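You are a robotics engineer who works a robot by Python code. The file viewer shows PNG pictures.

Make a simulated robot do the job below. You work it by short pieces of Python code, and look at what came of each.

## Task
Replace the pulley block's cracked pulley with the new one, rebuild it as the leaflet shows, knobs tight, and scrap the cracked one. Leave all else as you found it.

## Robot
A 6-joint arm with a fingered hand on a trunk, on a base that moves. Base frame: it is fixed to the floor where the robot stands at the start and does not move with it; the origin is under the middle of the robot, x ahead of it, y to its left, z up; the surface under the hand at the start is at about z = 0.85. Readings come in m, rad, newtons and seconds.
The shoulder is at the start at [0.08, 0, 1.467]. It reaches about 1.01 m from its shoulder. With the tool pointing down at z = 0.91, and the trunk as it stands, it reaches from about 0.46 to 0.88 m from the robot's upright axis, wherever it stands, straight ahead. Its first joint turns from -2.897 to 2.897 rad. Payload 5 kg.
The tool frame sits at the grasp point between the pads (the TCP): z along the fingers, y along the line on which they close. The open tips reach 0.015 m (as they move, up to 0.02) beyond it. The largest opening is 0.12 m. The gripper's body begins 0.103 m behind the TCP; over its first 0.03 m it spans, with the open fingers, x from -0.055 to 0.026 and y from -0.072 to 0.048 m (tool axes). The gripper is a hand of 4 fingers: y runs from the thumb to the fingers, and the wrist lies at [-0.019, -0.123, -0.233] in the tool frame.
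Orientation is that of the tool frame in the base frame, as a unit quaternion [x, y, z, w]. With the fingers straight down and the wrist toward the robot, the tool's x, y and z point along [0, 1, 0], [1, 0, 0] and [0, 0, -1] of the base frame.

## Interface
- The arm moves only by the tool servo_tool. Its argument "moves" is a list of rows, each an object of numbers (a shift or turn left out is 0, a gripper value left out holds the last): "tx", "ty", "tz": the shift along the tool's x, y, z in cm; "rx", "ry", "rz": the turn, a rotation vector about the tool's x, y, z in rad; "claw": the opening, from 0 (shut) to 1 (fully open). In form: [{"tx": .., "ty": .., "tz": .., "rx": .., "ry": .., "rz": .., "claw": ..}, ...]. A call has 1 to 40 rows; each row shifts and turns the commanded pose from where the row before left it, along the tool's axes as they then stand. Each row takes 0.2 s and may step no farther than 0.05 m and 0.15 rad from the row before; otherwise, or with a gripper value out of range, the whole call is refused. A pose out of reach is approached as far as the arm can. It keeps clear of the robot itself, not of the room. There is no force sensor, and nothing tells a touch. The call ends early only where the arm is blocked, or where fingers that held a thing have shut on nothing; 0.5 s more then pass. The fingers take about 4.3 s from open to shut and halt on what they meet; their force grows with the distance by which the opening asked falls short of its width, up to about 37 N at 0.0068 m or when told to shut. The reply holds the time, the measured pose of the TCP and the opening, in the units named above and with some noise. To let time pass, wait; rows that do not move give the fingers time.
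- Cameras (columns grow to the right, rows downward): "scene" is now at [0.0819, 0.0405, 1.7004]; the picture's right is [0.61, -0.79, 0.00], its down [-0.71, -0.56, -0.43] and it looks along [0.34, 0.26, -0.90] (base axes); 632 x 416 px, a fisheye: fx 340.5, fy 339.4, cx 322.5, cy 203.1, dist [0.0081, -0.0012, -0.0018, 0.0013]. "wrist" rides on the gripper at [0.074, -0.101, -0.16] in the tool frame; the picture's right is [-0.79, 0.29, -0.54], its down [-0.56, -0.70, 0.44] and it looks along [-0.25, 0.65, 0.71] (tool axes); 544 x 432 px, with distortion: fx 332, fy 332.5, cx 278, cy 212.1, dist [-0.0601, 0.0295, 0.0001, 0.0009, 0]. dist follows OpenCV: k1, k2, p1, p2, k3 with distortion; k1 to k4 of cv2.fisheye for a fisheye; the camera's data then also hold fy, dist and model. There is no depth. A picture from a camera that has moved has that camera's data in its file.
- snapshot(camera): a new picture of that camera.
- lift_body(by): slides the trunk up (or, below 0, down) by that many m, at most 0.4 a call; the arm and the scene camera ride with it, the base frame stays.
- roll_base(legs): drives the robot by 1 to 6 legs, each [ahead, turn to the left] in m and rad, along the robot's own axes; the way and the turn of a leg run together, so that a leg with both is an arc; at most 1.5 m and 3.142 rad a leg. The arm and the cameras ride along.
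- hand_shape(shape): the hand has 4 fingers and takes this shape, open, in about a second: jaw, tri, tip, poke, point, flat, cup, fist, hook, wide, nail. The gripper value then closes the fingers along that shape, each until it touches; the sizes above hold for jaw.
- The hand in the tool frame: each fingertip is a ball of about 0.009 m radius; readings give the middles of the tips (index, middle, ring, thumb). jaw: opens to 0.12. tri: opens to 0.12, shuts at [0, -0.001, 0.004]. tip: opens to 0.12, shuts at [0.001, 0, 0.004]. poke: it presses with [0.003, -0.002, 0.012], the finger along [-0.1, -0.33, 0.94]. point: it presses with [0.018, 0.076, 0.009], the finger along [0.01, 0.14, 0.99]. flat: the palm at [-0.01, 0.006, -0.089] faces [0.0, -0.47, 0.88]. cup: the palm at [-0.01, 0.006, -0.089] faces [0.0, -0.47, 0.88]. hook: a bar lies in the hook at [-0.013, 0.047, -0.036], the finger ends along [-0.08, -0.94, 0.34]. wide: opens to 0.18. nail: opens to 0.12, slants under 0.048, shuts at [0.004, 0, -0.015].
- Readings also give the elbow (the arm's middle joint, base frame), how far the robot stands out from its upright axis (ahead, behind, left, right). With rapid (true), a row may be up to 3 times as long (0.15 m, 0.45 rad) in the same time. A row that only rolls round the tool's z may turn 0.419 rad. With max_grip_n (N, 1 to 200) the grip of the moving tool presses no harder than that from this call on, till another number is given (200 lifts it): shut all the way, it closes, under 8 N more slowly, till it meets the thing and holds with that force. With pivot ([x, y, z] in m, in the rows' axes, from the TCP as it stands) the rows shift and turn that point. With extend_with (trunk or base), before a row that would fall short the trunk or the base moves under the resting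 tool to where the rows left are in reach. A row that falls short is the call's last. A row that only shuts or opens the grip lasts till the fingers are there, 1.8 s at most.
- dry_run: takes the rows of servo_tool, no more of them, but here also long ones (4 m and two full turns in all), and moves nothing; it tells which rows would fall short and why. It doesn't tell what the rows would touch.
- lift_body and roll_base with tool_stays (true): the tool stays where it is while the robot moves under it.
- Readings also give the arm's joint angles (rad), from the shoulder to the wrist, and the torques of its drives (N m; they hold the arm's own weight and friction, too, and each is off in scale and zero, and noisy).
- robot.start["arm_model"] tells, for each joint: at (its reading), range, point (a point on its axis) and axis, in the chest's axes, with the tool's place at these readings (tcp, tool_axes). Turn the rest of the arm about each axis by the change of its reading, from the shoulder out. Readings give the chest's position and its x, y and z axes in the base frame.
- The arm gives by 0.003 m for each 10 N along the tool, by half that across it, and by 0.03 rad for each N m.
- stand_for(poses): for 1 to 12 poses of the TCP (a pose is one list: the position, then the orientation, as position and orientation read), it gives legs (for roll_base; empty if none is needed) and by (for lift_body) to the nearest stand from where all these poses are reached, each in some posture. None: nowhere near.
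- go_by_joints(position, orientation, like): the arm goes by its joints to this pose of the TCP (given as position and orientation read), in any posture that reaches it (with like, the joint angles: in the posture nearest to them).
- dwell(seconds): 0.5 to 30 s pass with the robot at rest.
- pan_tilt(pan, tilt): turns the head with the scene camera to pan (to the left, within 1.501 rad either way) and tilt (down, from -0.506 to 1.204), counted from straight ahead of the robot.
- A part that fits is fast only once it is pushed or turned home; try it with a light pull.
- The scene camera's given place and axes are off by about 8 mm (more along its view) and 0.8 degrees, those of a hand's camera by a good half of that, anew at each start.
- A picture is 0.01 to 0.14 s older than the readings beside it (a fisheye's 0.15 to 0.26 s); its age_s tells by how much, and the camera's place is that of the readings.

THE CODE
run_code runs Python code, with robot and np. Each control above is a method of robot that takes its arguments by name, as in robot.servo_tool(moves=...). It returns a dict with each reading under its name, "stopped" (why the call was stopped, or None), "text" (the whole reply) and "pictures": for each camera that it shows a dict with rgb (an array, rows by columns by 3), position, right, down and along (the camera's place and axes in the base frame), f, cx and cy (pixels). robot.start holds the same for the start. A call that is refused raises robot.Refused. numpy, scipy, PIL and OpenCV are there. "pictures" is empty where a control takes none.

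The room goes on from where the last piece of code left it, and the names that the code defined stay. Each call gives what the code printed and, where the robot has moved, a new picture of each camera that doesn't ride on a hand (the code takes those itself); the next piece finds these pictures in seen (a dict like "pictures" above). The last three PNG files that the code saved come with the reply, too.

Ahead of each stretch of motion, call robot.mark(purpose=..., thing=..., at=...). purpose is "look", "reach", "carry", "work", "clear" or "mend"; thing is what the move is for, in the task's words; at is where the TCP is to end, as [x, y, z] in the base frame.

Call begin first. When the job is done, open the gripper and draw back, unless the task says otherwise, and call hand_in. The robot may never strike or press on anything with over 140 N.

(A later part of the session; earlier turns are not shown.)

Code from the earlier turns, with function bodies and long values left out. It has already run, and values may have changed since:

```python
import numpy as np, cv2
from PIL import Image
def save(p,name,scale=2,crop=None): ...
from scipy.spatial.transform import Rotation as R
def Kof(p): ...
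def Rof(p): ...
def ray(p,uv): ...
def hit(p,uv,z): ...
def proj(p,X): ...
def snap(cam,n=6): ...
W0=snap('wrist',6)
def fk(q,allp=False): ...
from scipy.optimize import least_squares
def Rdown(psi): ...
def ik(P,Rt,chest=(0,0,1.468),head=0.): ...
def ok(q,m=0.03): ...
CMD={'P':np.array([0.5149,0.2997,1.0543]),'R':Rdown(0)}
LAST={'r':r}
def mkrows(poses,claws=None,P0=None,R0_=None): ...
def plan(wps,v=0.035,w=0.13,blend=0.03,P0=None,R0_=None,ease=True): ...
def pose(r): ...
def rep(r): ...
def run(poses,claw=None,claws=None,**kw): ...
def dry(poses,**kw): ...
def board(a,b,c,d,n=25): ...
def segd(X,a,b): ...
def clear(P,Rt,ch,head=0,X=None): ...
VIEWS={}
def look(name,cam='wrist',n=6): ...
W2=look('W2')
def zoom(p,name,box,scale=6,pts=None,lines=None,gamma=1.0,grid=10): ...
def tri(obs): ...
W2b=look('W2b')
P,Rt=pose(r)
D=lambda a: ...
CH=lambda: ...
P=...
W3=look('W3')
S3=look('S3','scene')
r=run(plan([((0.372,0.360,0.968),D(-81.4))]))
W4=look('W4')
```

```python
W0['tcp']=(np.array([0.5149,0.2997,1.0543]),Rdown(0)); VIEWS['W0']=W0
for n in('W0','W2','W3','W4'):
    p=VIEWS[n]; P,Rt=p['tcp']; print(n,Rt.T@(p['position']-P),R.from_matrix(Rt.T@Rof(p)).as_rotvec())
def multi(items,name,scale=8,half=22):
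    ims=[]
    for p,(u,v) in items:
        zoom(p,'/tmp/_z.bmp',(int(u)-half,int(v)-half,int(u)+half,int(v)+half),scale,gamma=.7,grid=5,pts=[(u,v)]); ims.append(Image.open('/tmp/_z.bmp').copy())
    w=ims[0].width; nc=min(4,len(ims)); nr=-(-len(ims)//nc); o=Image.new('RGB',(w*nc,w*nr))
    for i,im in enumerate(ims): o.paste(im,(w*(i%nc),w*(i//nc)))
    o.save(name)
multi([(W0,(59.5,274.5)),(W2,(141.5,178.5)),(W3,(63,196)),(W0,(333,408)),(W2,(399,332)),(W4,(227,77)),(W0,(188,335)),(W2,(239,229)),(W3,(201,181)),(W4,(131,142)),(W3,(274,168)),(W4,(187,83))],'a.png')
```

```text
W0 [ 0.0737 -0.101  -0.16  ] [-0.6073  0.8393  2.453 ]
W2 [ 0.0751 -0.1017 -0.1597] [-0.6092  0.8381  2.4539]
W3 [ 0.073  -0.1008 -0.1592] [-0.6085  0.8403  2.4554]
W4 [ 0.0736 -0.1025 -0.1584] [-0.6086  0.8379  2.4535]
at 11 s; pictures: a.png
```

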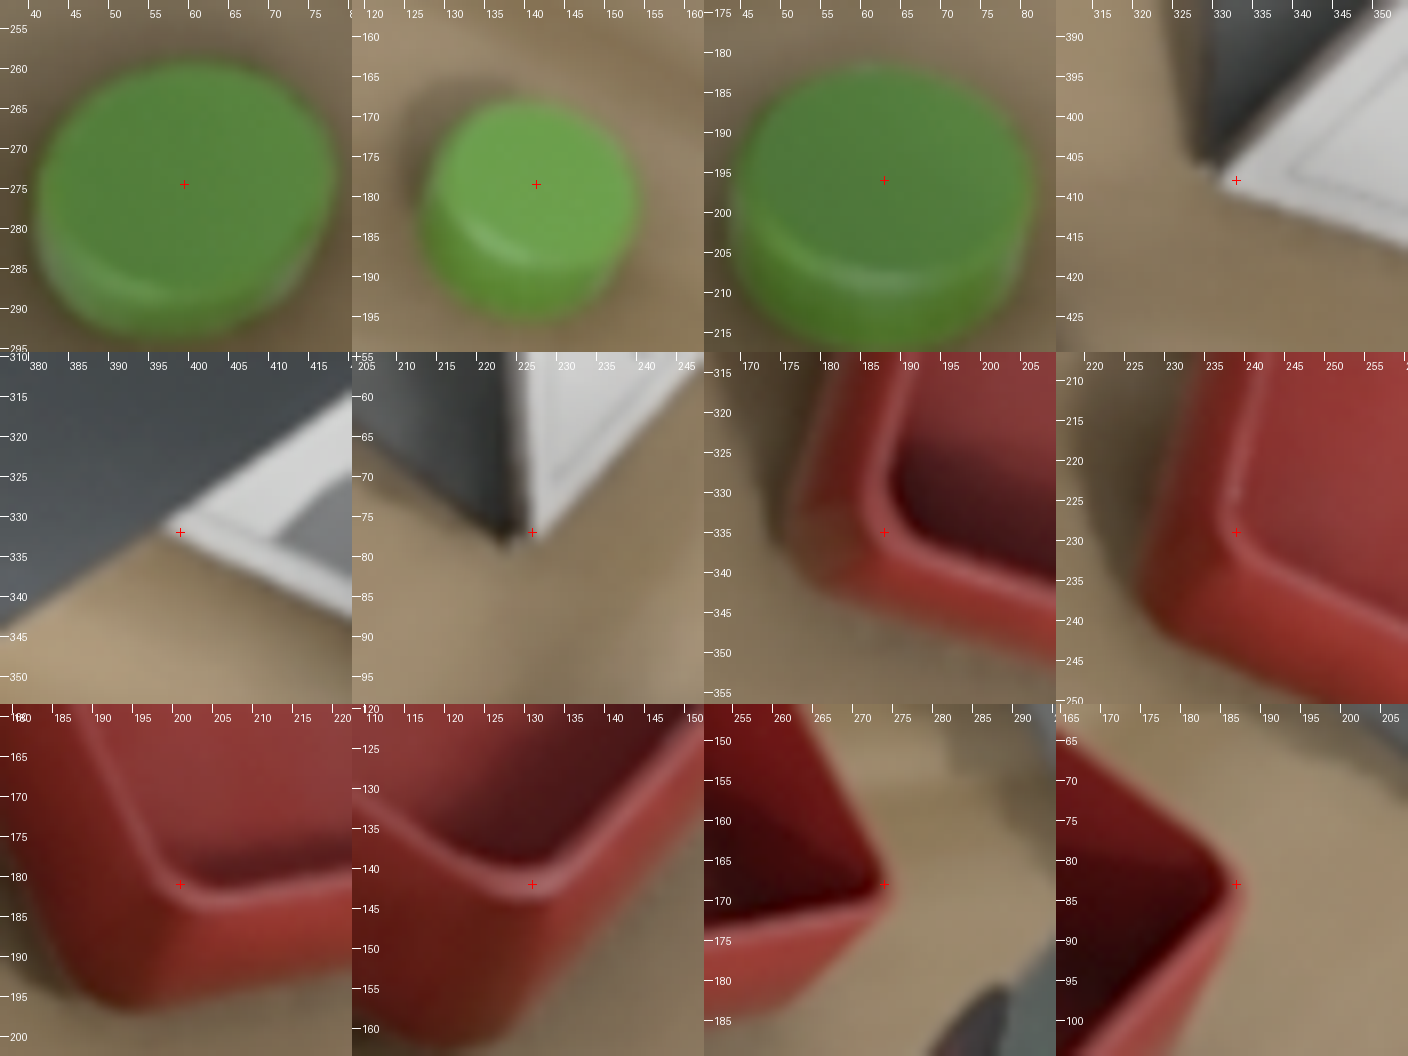

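```python
OBS={
'W0':dict(G=(60,274),LF=(331.3,408.5),T1=(188,335)),
'W2':dict(KL=(142.1,288.8),KR=(237.8,324.1),PFL=(97.2,263.2),PNL=(76.6,300.6),BFL=(83.5,275.5),BNL=(59.5,318.6),TFL=(69.5,287.8),TNL=(56.4,310.9),FTL=(172.4,289.2),FTR=(205.8,302.6),NTL=(160.9,322.6),NTR=(195.5,336.4),G=(141.3,178.3),T1=(238.7,229)),
'W3':dict(KL=(208.4,318.8),KR=(294.4,277.1),PFL=(135.5,326.9),PNL=(153.4,373.1),BFL=(109.8,338.9),BNL=(128.8,389.5),TFL=(100.5,357.4),TNL=(109.8,384.5),FTL=(220.2,292.4),FTR=(252.1,278.8),NTL=(235.9,328.2),NTR=(267.4,311.6),G=(63.3,195.5),T1=(200.5,182),T2=(274,168.5)),
'W4':dict(KL=(273.5,284.1),PFL=(207.5,336.1),BFL=(169.8,354.2),BNL=(218.9,378.4),TFL=(168.1,372.1),TNL=(194.9,385.2),LF=(227.2,78.3),T1=(131,142),T2=(187,83)),
}
TIPOBS=[((0.0109,0.0403,0.0057),(277,220.5)),((-0.0115,0.0419,0.0046),(302.7,238)),((0.0101,0.068,0.0037),(287.5,194.5)),((-0.0108,0.0694,0.0052),(310.5,211.5))]
CT=np.array([0.0737,-0.101,-0.16]); CR=R.from_rotvec([-0.6084,0.8389,2.4539]).as_matrix()
HE={'x':np.zeros(6)}
def cor(p,x=None,mode='cam'):
    x=HE['x'] if x is None else x
    q=dict(p)
    if mode=='cam': Rt=Rof(p)@CR.T; P=p['position']-Rt@CT
    else: P,Rt=p[mode] if mode in p else p['tcp']
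    Rc=Rt@R.from_rotvec(x[3:6]).as_matrix()@CR
    q['position']=P+Rt@(CT+x[:3]); q['right'],q['down'],q['along']=Rc.T; q['T']=(P,Rt)
    return q
def toolcam(x=None):
    p=dict(W2); p['tcp']=(np.zeros(3),np.eye(3)); return cor(p,x,'tcp')
def BA(mode='cam',wt=0.3,verbose=True):
    names=sorted({k for o in OBS.values() for k in o})
    X0=np.array([tri([(VIEWS[v],o[n]) for v,o in OBS.items() if n in o])[0] for n in names])
    def res(x):
        X=x[6:].reshape(-1,3); out=[]
        for v,o in OBS.items():
            q=cor(VIEWS[v],x,mode); ks=list(o)
            out+=list((proj(q,X[[names.index(k) for k in ks]])-np.array([o[k] for k in ks])).ravel())
        tc=toolcam(x)
        for a,b in TIPOBS: out+=list(wt*(proj(tc,a)-b))
        return np.r_[out,x[:3]/.003*.5,x[3:6]/.006*.5]
    s=least_squares(res,np.r_[np.zeros(6),X0.ravel()],x_scale=.001)
    C=np.linalg.inv(s.jac.T@s.jac)*.25
    nt=2*len(TIPOBS)+6
    print(mode,wt,'rms',np.sqrt(np.mean(s.fun[:-nt]**2)),'x',s.x[:6],'sd',np.sqrt(np.diag(C))[:6],'tipres',[np.round(proj(toolcam(s.x),a)-b,1) for a,b in TIPOBS])
    pts=dict(zip(names,s.x[6:].reshape(-1,3)))
    if verbose: print(pts)
    else: print(pts['KL'],pts['KR'])
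    return s.x[:6],pts
BA('tcp',0,False);BA('cam',0,False);BA('cmd',0,False);BA('tcp',.3,False)
x,PTS=BA('cam',.3)
```

```text
tcp 0 rms 0.3833507281070525 x [-0.0037 -0.0002  0.0005 -0.0058 -0.0011  0.0012] sd [0.0008 0.0011 0.003  0.004  0.0024 0.0029] tipres [array([-3.7,  3.3]), array([-2.4,  1.1]), array([-0.7,  1.3]), array([-2.6, -0.1])]
[0.3673 0.3557 0.9583] [0.3809 0.2739 0.9593]
cam 0 rms 0.6655441854797782 x [-0.0014  0.0015 -0.0019  0.0054 -0.0037  0.0143] sd [0.0008 0.0012 0.003  0.0041 0.0024 0.0029] tipres [array([-4. ,  2.9]), array([-2.8,  0.4]), array([-1.2,  0.6]), array([-3.1, -1.1])]
[0.3664 0.3566 0.9565] [0.3786 0.2747 0.9593]
cmd 0 rms 0.3554032134128781 x [-0.0028  0.0018 -0.     -0.0017 -0.0028  0.0012] sd [0.0008 0.0011 0.003  0.0041 0.0024 0.0029] tipres [array([-3.6,  5.1]), array([-2.2,  3. ]), array([-0.5,  2.8]), array([-2.3,  1.5])]
[0.3679 0.3559 0.9593] [0.3815 0.2747 0.9604]
tcp 0.3 rms 0.38230405736230766 x [-0.0036 -0.0003  0.0029 -0.0061 -0.0014  0.0011] sd [0.0008 0.0011 0.0009 0.004  0.0022 0.0029] tipres [array([-1.6,  1.7]), array([-0.2, -0.2]), array([ 1.3, -0.3]), array([-0.5, -1.5])]
[0.3673 0.3557 0.9558] [0.3809 0.2739 0.9568]
cam 0.3 rms 0.6696142377135267 x [-0.0011  0.0014  0.0006  0.0048 -0.0048  0.0138] sd [0.0008 0.0012 0.0009 0.004  0.0022 0.0029] tipres [array([-1.9,  1.6]), array([-0.6, -0.8]), array([ 0.8, -0.8]), array([-1. , -2.3])]
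{'BFL': array([0.3804, 0.4033, 0.8678]), 'BNL': array([0.339 , 0.3971, 0.8693]), 'FTL': array([0.3843, 0.3341, 0.9381]), 'FTR': array([0.3887, 0.3028, 0.9384]), 'G': array([0.5112, 0.4202, 0.8654]), 'KL': array([0.3665, 0.3566, 0.954 ]), 'KR': array([0.3787, 0.2747, 0.9569]), 'LF': array([0.5279, 0.0635, 0.8344]), 'NTL': array([0.3558, 0.3294, 0.938 ]), 'NTR': array([0.3597, 0.2983, 0.938 ]), 'PFL': array([0.3776, 0.396 , 0.9228]), 'PNL': array([0.3448, 0.3911, 0.9264]), 'T1': array([0.5145, 0.2906, 0.8807]), 'T2': array([0.5344, 0.1787, 0.8775]), 'TFL': array([0.37  , 0.4089, 0.8473]), 'TNL': array([0.347 , 0.4056, 0.8487])}
at 11 s; pictures: none, as the robot has not moved
```

```python
x,PTS=BA('tcp',.3); HE['x']=x
C=lambda p:cor(p,None,'tcp')
KL=PTS['KL'][:2].copy(); KR=PTS['KR'][:2].copy()
ax=(KL-KR)/np.linalg.norm(KL-KR); print(np.degrees(np.arctan2(ax[1],ax[0])),np.linalg.norm(KL-KR))
th=np.linspace(0,2*np.pi,97)
def circ(c,z,r): return np.c_[c[0]+r*np.cos(th),c[1]+r*np.sin(th),np.full(len(th),z)]
def star(c,z,a0=8.6,r0=.0175,dr=.0015): return circ(c,z,r0+dr*np.cos(6*(th-np.radians(a0))))
L=[star(KL,.9555),star(KL,.943),circ(KL,.928,.012),star(KR,.9555),star(KR,.943),circ(KR,.928,.012),circ(KL,.908,.03),circ(KL,.885,.03),circ(KR,.908,.03),circ(KR,.885,.03)]
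zoom(C(W4),'a.png',(170,170,320,370),6,lines=L,gamma=.6); zoom(C(W3),'b.png',(120,245,320,390),7,lines=L,gamma=.6);zoom(C(W2),'c.png',(70,250,270,390),7,lines=L,gamma=.6)
```

```text
tcp 0.3 rms 0.38230405736230766 x [-0.0036 -0.0003  0.0029 -0.0061 -0.0014  0.0011] sd [0.0008 0.0011 0.0009 0.004  0.0022 0.0029] tipres [array([-1.6,  1.7]), array([-0.2, -0.2]), array([ 1.3, -0.3]), array([-0.5, -1.5])]
{'BFL': array([0.3809, 0.402 , 0.8724]), 'BNL': array([0.3403, 0.3953, 0.8733]), 'FTL': array([0.386 , 0.3331, 0.9378]), 'FTR': array([0.3908, 0.3021, 0.9383]), 'G': array([0.5128, 0.4205, 0.8649]), 'KL': array([0.3673, 0.3557, 0.9558]), 'KR': array([0.3809, 0.2739, 0.9568]), 'LF': array([0.5281, 0.0777, 0.8501]), 'NTL': array([0.3575, 0.3282, 0.9376]), 'NTR': array([0.3618, 0.2974, 0.938 ]), 'PFL': array([0.3779, 0.3949, 0.9254]), 'PNL': array([0.3459, 0.3897, 0.9261]), 'T1': array([0.5146, 0.2922, 0.8858]), 'T2': array([0.5327, 0.1883, 0.889 ]), 'TFL': array([0.3708, 0.4073, 0.8525]), 'TNL': array([0.3482, 0.4038, 0.8535])}
99.49037779617551 0.08289261531335332
at 11 s; pictures: a.png, b.png, c.png
```

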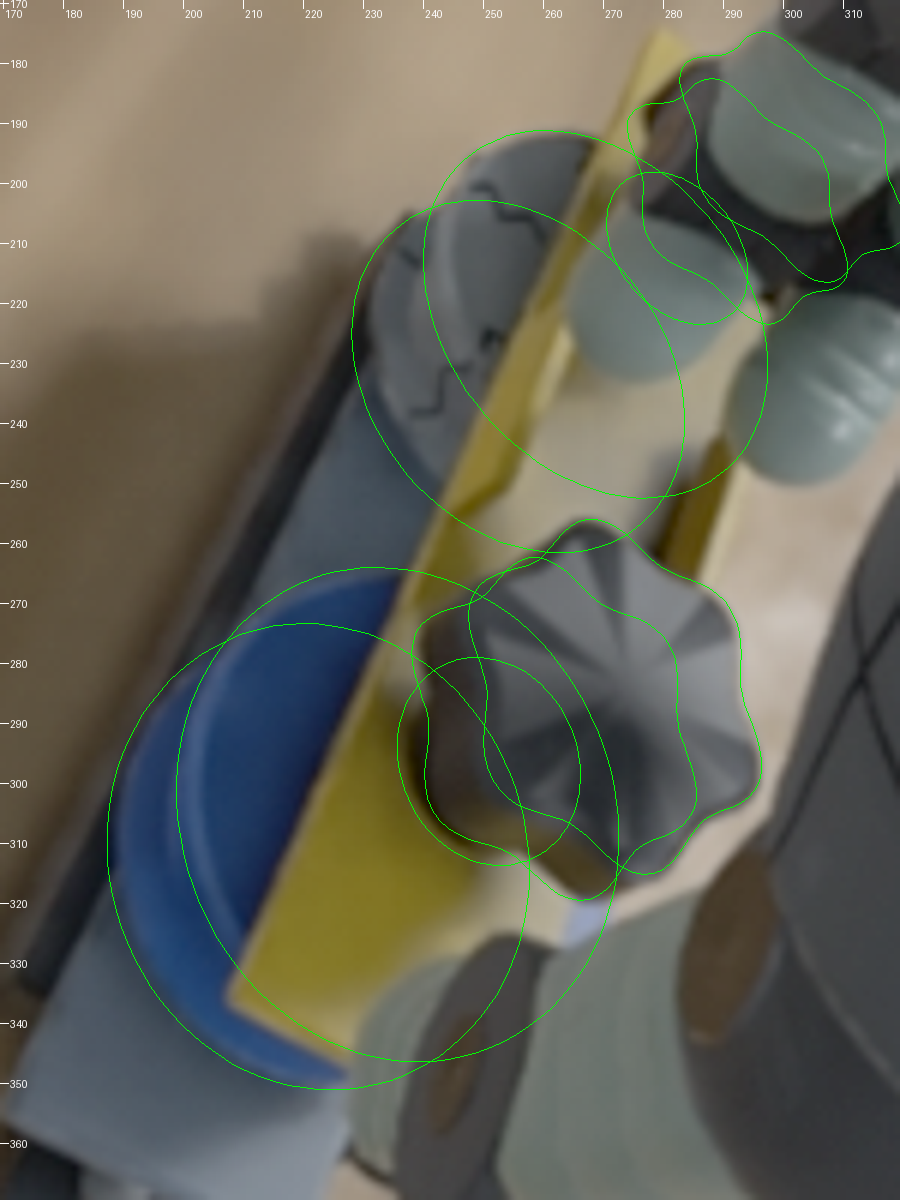

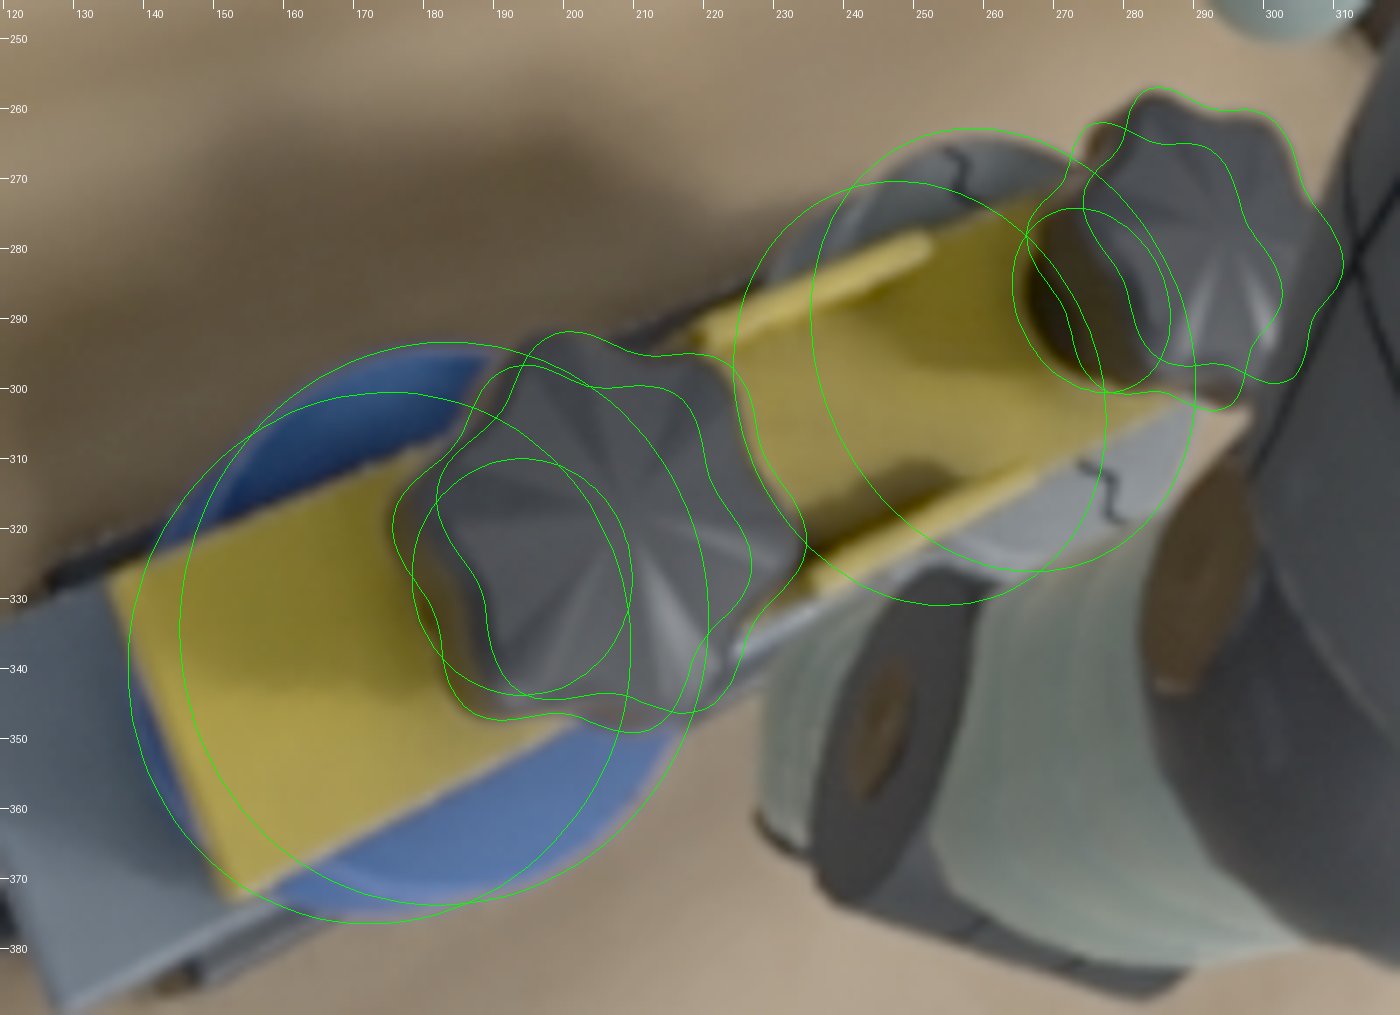

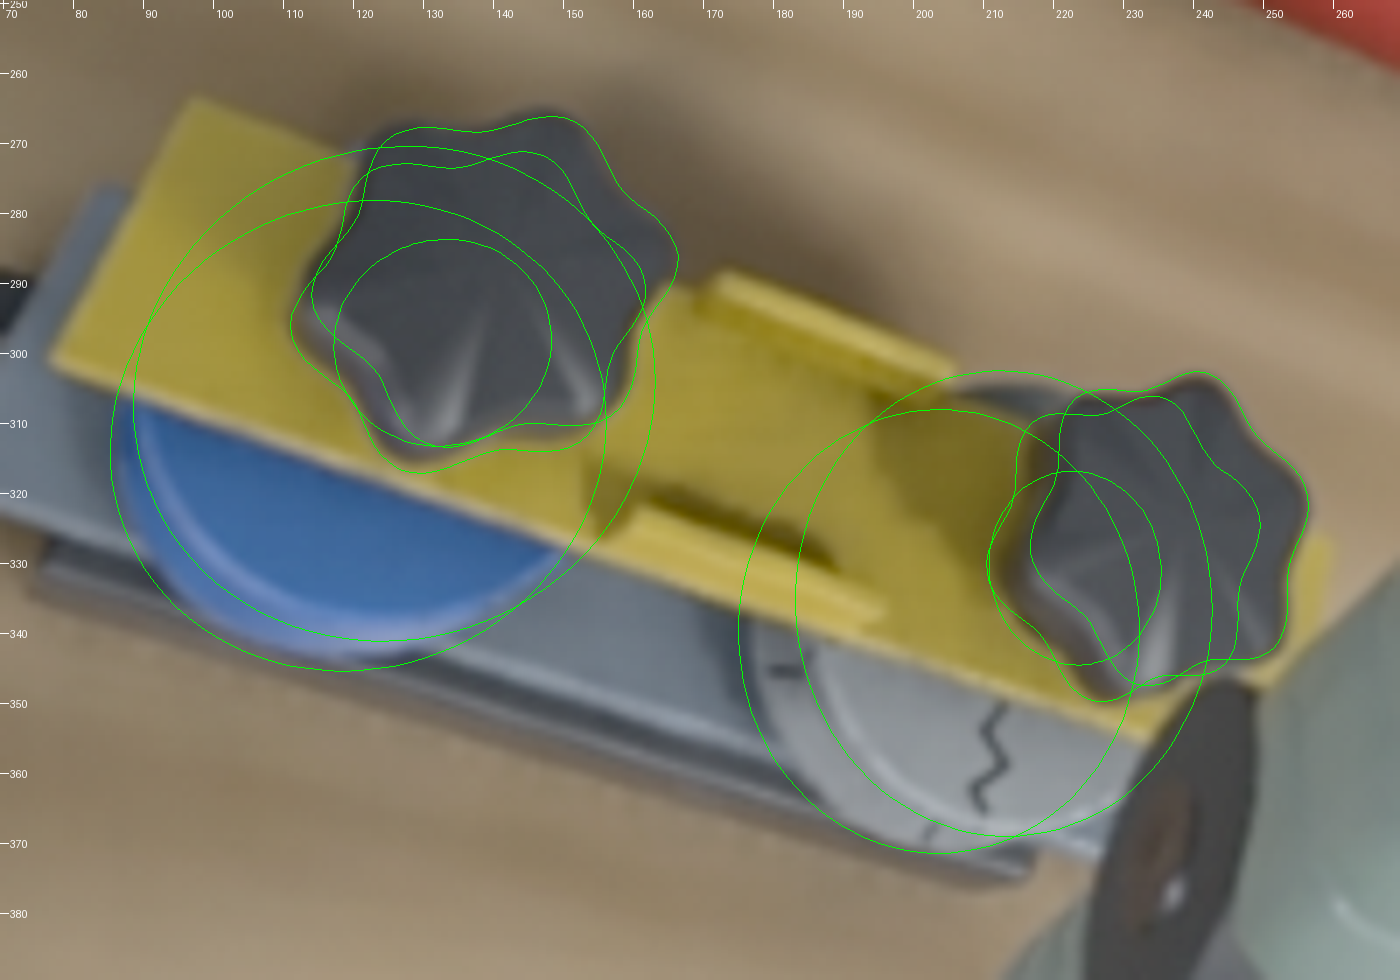

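```python
robot.mark(purpose='reach',thing='left knob',at=[KL[0],KL[1],0.954])
r=run(plan([((KL[0],KL[1],0.954),D(-81.4))],v=0.008),claw=0.45); print(r['fingertips'])
W5=look('W5')
def grip(claw,n=None):
    kw={} if n is None else dict(max_grip_n=n)
    r=robot.servo_tool(moves=[{'claw':claw}],**kw); rep(r); print('   tips',r['fingertips']); return r
r=grip(0,25)
W6=look('W6')
L=[star(KL,.9555),star(KL,.943)]
zoom(C(W5),'a.png',(200,190,350,360),6,lines=L,gamma=.6);zoom(C(W6),'b.png',(200,190,350,360),6,lines=L,gamma=.6)
```

```text
t 12.0 stop None P [0.3685 0.3557 0.9531] err mm [ 1.2428 -0.0075 -0.9   ] rot [ 0.0017  0.0041 -0.0019] open 0.0519 chest 1.5501
   q [-0.883, 0.653, 0.0, 0.843, -0.492, -1.92, 2.234] tau [0.15, 23.96, -0.68, 7.18, -1.0, -0.63, -0.24]
[[0.011, 0.0349, 0.0045], [-0.0113, 0.0359, 0.0037], [-0.0334, -0.0085, -0.0651], [-0.0003, -0.0348, 0.0027]]
t 13.9 stop None P [0.3684 0.3562 0.9531] err mm [ 1.1428  0.4925 -0.9   ] rot [ 0.0017  0.0041 -0.0019] open 0.0297 chest 1.5501
   q [-0.885, 0.653, 0.0, 0.84, -0.492, -1.92, 2.234] tau [1.15, 24.8, -0.98, 6.73, -1.49, -0.96, -0.19]
   tips [[0.0132, 0.0221, 0.0059], [-0.0111, 0.0215, 0.0052], [-0.0323, -0.0081, -0.0717], [0.0006, -0.0247, 0.0029]]
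at 14 s; pictures: scene, a.png, b.png
```

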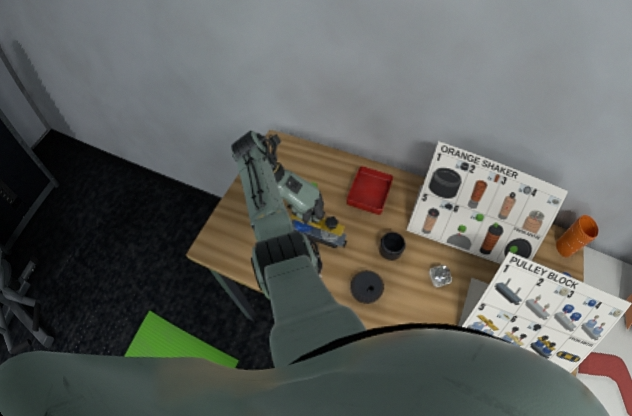

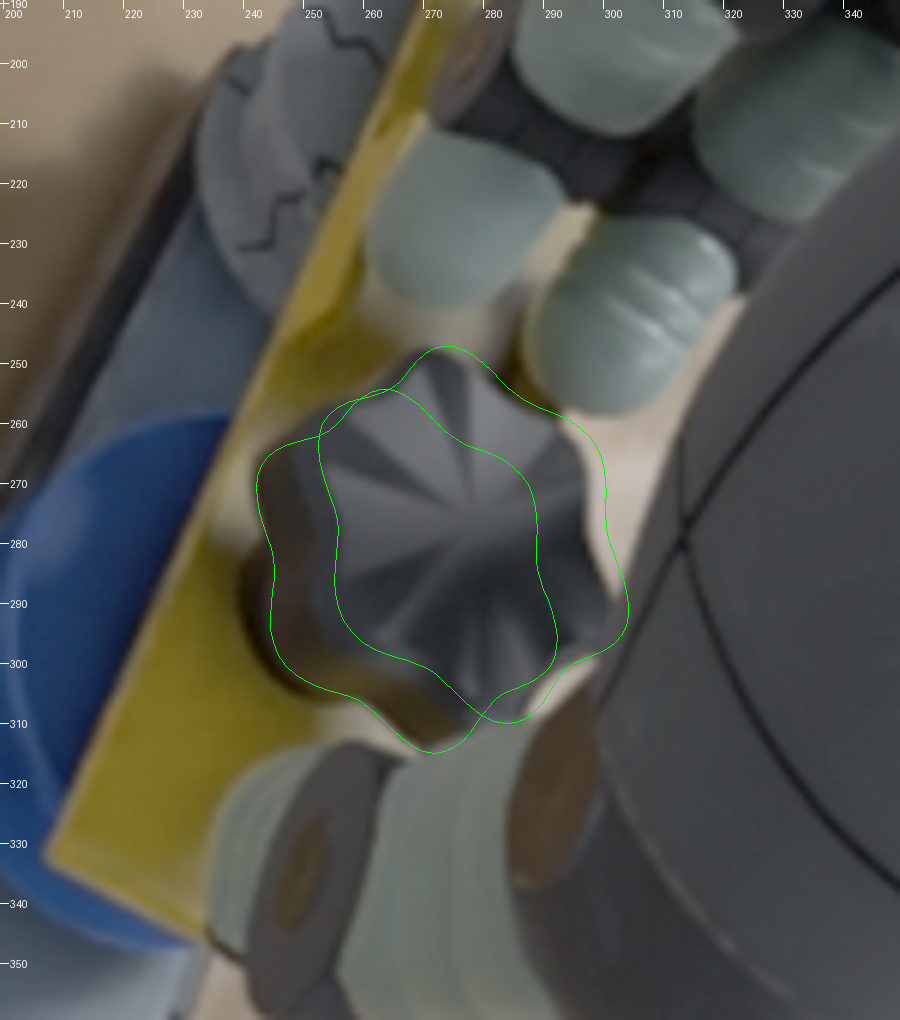

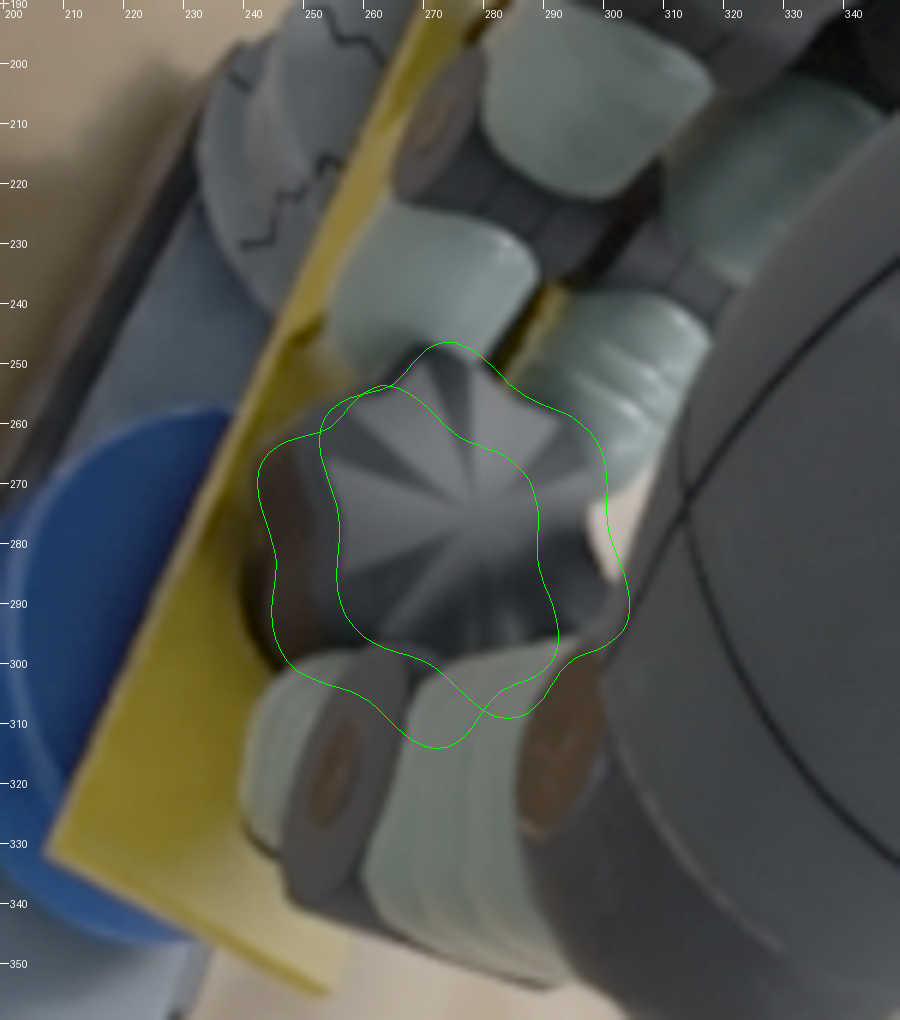

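```python
C=lambda p:cor(p,None,'cmd')
def turn(c,a0,a1,z0,z1,w=0.145):
    n=int(np.ceil(abs(np.radians(a1-a0))/w+1)); sp=np.ones(n); sp[0]=sp[-1]=.5; s=np.cumsum(sp)/sp.sum()
    return [(np.array([c[0],c[1],z0+(z1-z0)*t]),D(a0+(a1-a0)*t)) for t in s]
robot.mark(purpose='work',thing='unscrew the left knob',at=[KL[0],KL[1],0.956])
r=run(turn(KL,-81.4,8.6,.954,.9547)); print(r['fingertips'])
W7=look('W7')
L=[star(KL,.9562,8.6+90),star(KL,.9437,8.6+90)]
zoom(C(W7),'a.png',(150,170,350,370),6,lines=L,gamma=.6); save(W7,'w.png',2)
```

```text
t 16.7 stop None P [0.3677 0.3572 0.9536] err mm [ 0.4428  1.4925 -1.1   ] rot [ 0.0004 -0.0056 -0.    ] open 0.0273 chest 1.5507
   q [-0.808, 0.157, 0.0, 1.62, -0.4, -1.258, 0.679] tau [2.26, 18.42, -0.54, 11.57, -1.71, 1.7, -0.28]
[[0.0109, 0.0224, 0.004], [-0.0106, 0.0233, 0.0037], [-0.0336, -0.0044, -0.0778], [-0.001, -0.0246, 0.0021]]
at 17 s; pictures: scene, a.png, w.png
```

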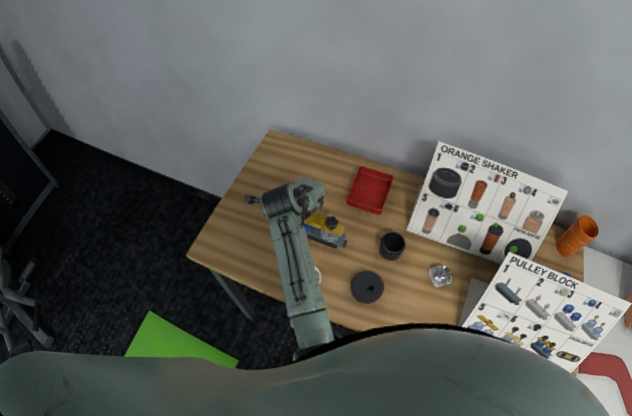

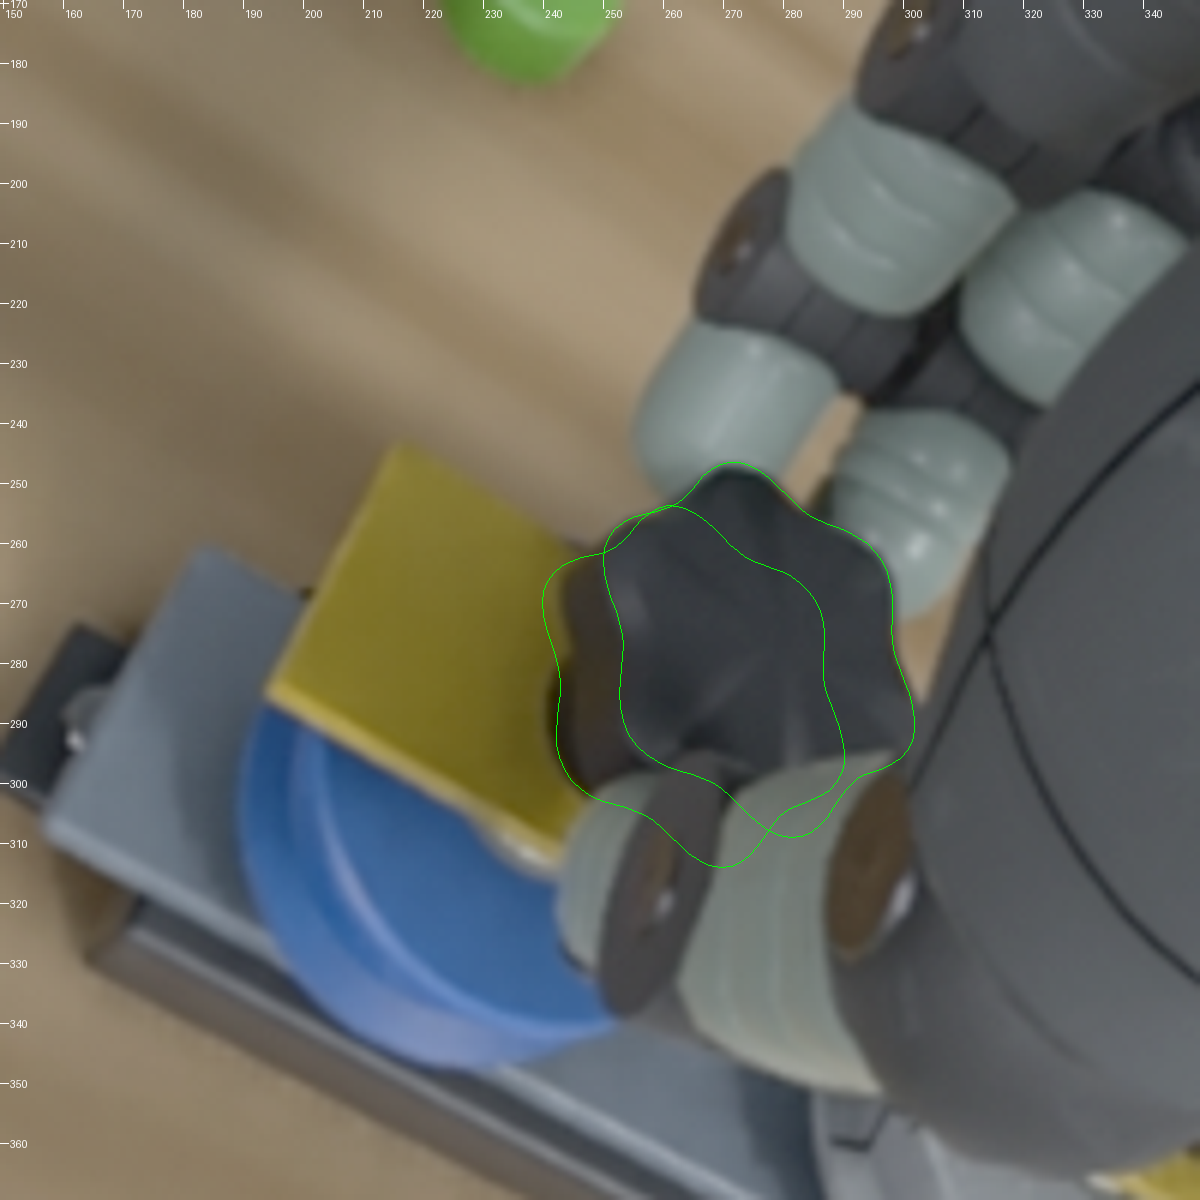

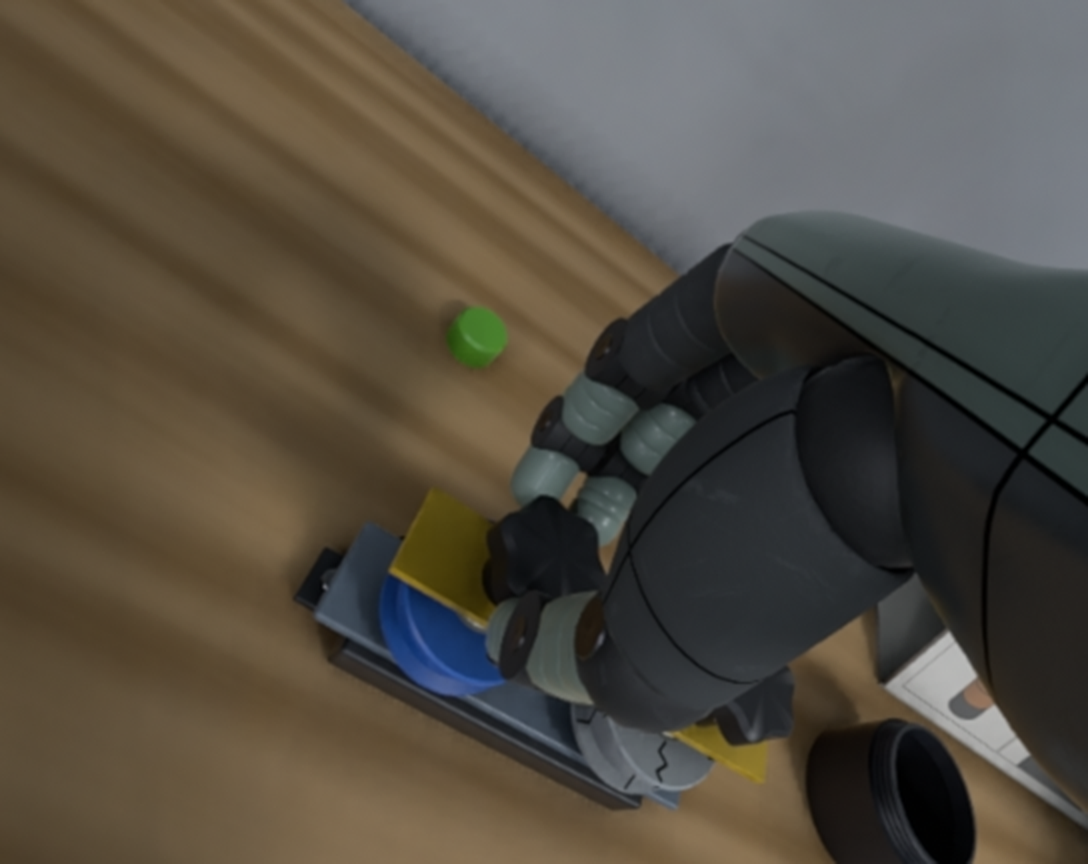

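```python
ps=turn(KL,8.6,158.6,.9547,.956); d=dry(ps)
if 'every row' in d['text']:
    r=run(ps); print(r['fingertips'])
    W8=look('W8')
    L=[star(KL,.9575,8.6+240),star(KL,.945,8.6+240),star(KR,.9555)]
    zoom(C(W8),'a.png',(50,150,350,370),5,lines=L,gamma=.6); save(W8,'w.png',2)
```

```text
every row is in reach
fingertips at the last pose, as now bent (base frame): [[0.343, 0.354, 0.953], [0.35, 0.374, 0.953], [0.384, 0.384, 1.035], [0.39, 0.348, 0.954]]
t 21.1 stop None P [0.3694 0.3569 0.9544] err mm [ 2.1428  1.1925 -1.6   ] rot [ 0.0061  0.0017 -0.0035] open 0.0274 chest 1.5519
   q [-0.541, 0.763, 0.0, 0.637, 0.518, -1.798, -2.211] tau [-0.38, 27.09, -1.02, 6.62, 1.32, -2.1, -0.07]
[[0.012, 0.0218, 0.0036], [-0.0125, 0.0229, 0.0043], [-0.0336, -0.0044, -0.0778], [0.0002, -0.0235, 0.0029]]
at 21 s; pictures: scene, a.png, w.png
```

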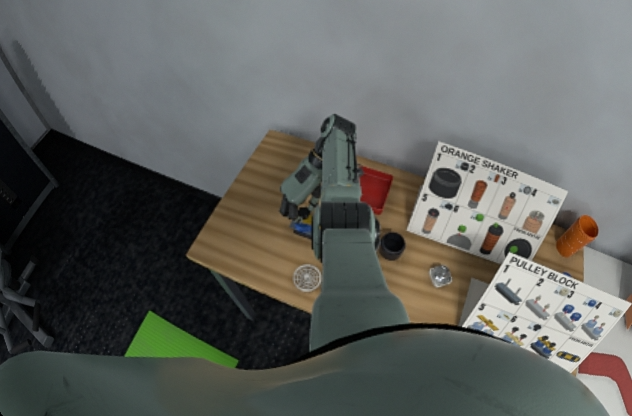

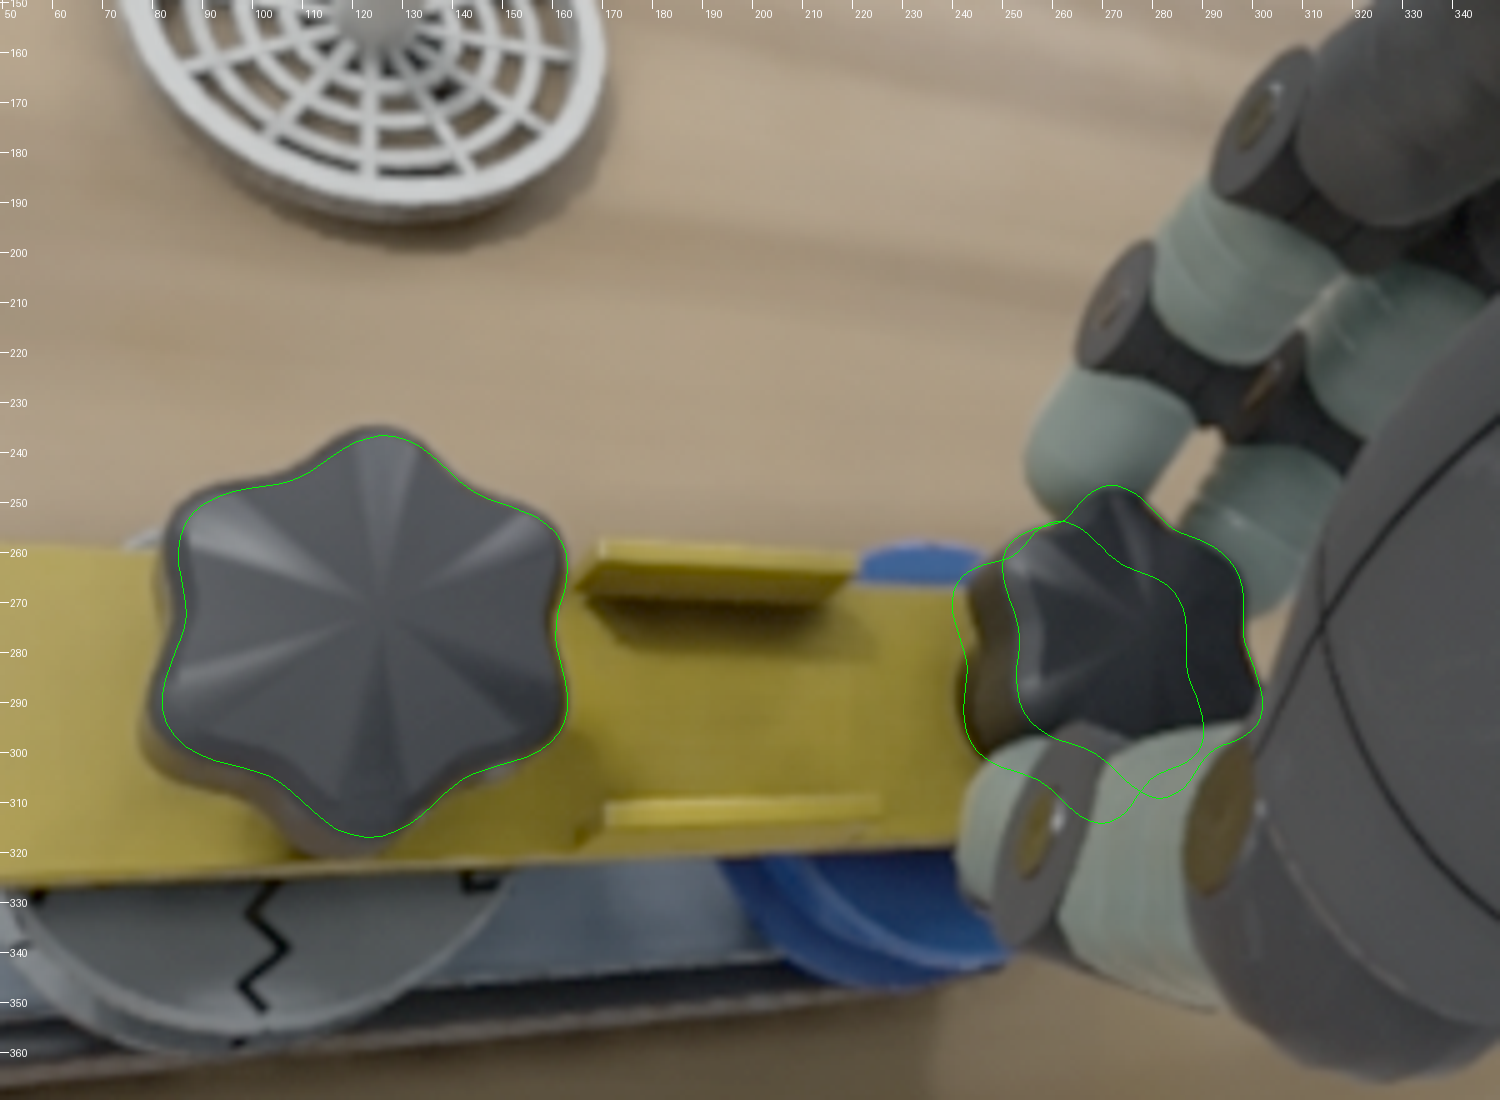

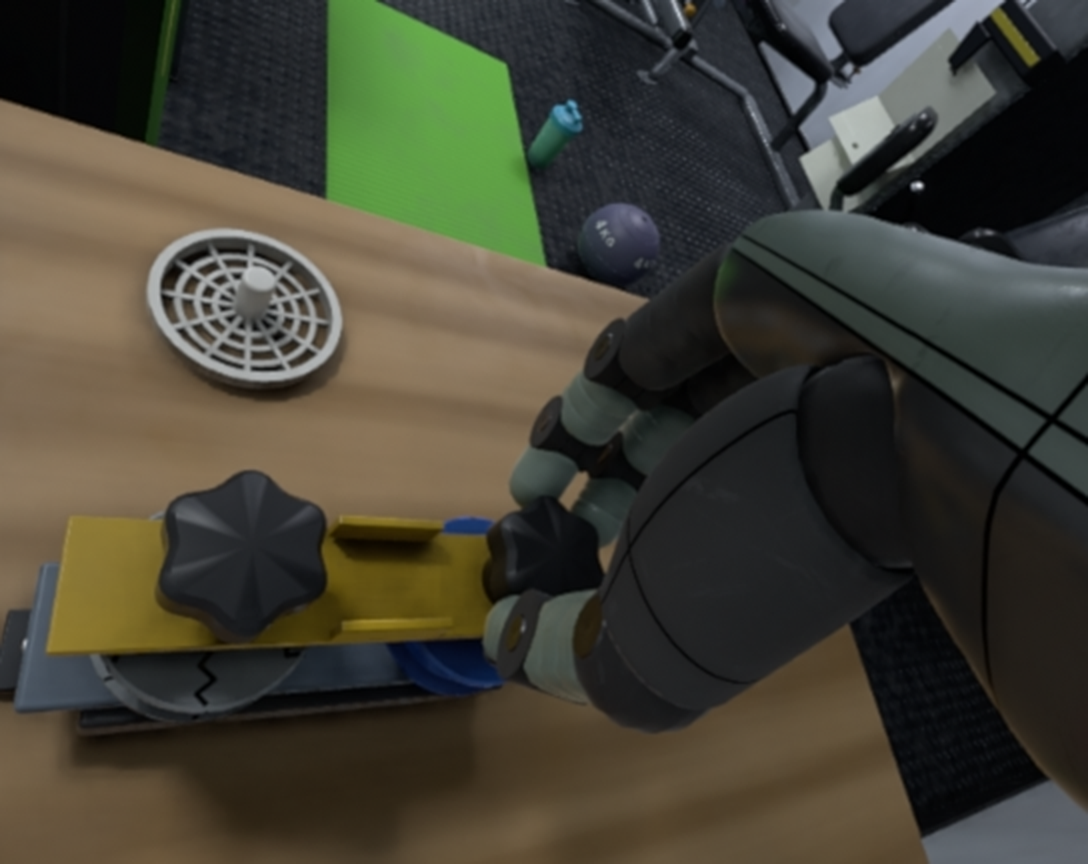

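```python
J6=[0,1,3,4,5,6]
def jac(q):
    P,Rt=fk(q); J=[]
    for i in J6:
        q2=np.array(q,float); q2[i]+=1e-5; P2,R2=fk(q2); J.append(np.r_[(P2-P),R.from_matrix(R2@Rt.T).as_rotvec()]/1e-5)
    return np.array(J)
SG=np.array([.25,.25,.2,.08,.06,.04])
def dF(r0,r1):
    """force that the hand exerts, change from r0 to r1 (chest axes), and torque about z"""
    dt=(np.array(r1['joint torques'])-np.array(r0['joint torques']))[J6]; J=jac(r1['joint angles'])[:,[0,1,2,5]]
    return np.linalg.lstsq(J/SG[:,None],dt/SG,rcond=None)[0].round(2)
r0=LAST['r']
r=run([(np.array([*KL,.9585]),D(158.6))]); print(r['fingertips'],dF(r0,r))
W9=look('W9')
def pair(a,b,name,box,scale=7,gamma=.6,La=None,Lb=None):
    zoom(C(a),'/tmp/_a.bmp',box,scale,gamma=gamma,lines=La); zoom(C(b),'/tmp/_b.bmp',box,scale,gamma=gamma,lines=Lb)
    A=Image.open('/tmp/_a.bmp'); B=Image.open('/tmp/_b.bmp'); o=Image.new('RGB',(A.width*2,A.height)); o.paste(A,(0,0)); o.paste(B,(A.width,0)); o.save(name)
pair(W8,W9,'a.png',(210,225,320,335),La=[star(KL,.9575,8.6)],Lb=[star(KL,.96,8.6)])
```

```text
t 21.4 stop None P [0.3695 0.3571 0.9546] err mm [ 2.2428  1.3925 -3.9   ] rot [ 0.0022  0.0039 -0.0035] open 0.0273 chest 1.5518
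   q [-0.541, 0.766, 0.0, 0.634, 0.517, -1.798, -2.21] tau [0.06, 29.7, -0.66, 8.59, 1.98, -2.0, -0.03]
[[0.012, 0.0218, 0.0036], [-0.0125, 0.0229, 0.0043], [-0.0336, -0.0044, -0.0778], [0.0002, -0.0235, 0.0029]] [ 1.02  1.35  4.02 -0.11]
at 21 s; pictures: scene, a.png
```

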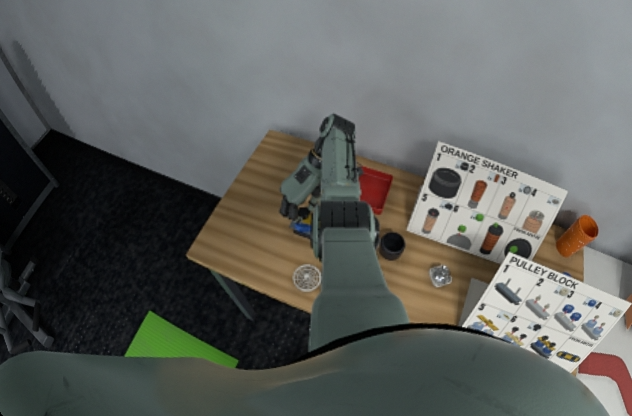

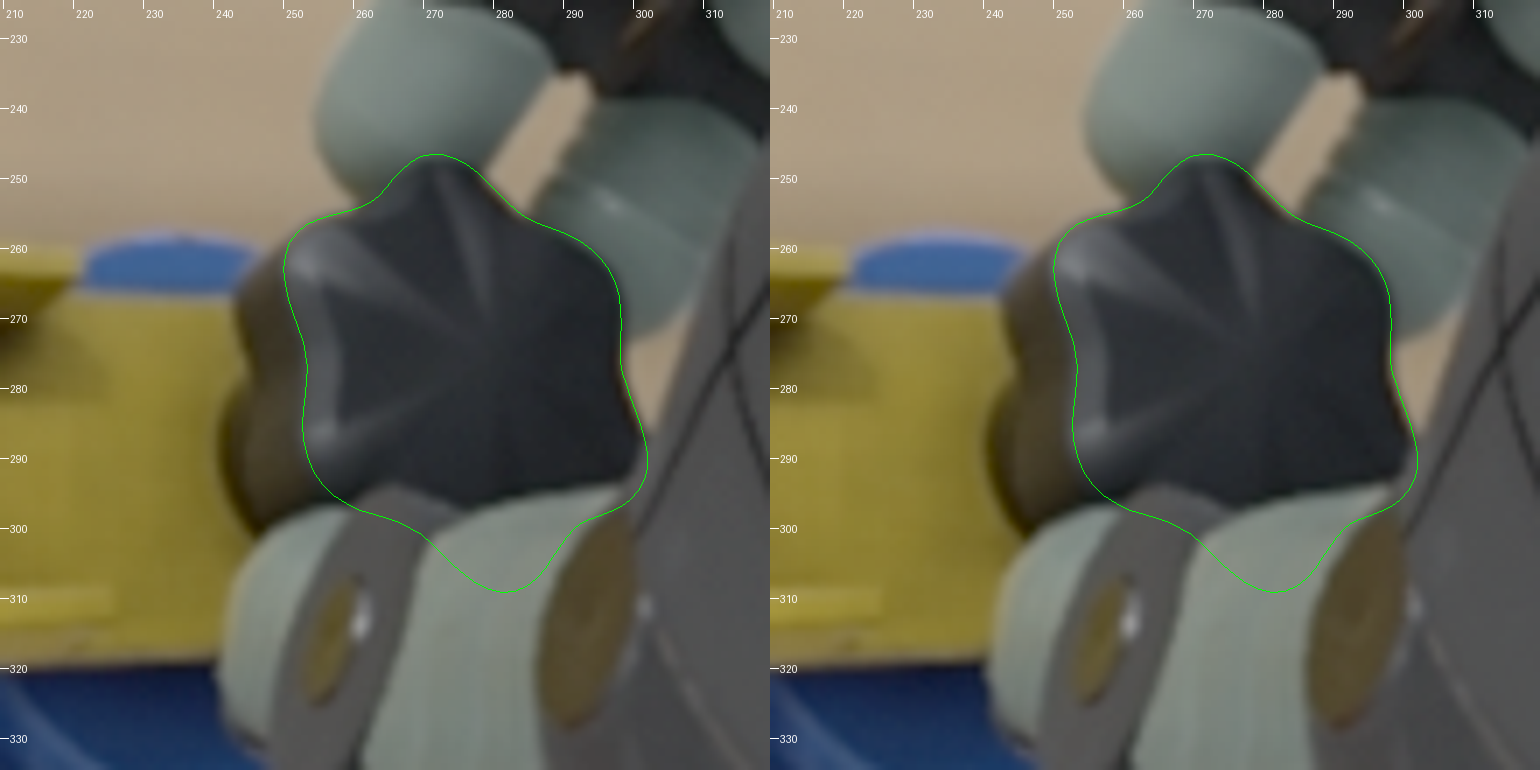

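```python
def regrip(c,a0,a1,z0,z1,op=0.45,w=0.27):
    ps=[(CMD['P'].copy(),CMD['R'])]+turn(c,a0,a1,z0,z1,w)
    r=run(ps,claw=op); print(r['fingertips']); return r
r=regrip(KL,158.6,-81.4,.9585,.9555)
rfree=r
W10=look('W10')
pair(W5,W10,'a.png',(200,225,320,350),6,La=[star(KL,.9555,8.6)],Lb=[star(KL,.9555,8.6)])
```

```text
t 26.6 stop None P [0.367  0.3563 0.9561] err mm [-0.2572  0.5925  0.6   ] rot [-0.0035 -0.0063 -0.0079] open 0.0545 chest 1.5514
   q [-0.89, 0.649, 0.0, 0.855, -0.499, -1.932, 2.243] tau [0.39, 24.82, -1.02, 7.57, -1.03, -0.77, -0.25]
[[0.0106, 0.0358, 0.0052], [-0.0115, 0.0362, 0.004], [-0.0329, -0.0093, -0.0663], [0.0002, -0.0365, 0.0042]]
at 27 s; pictures: scene, a.png
```

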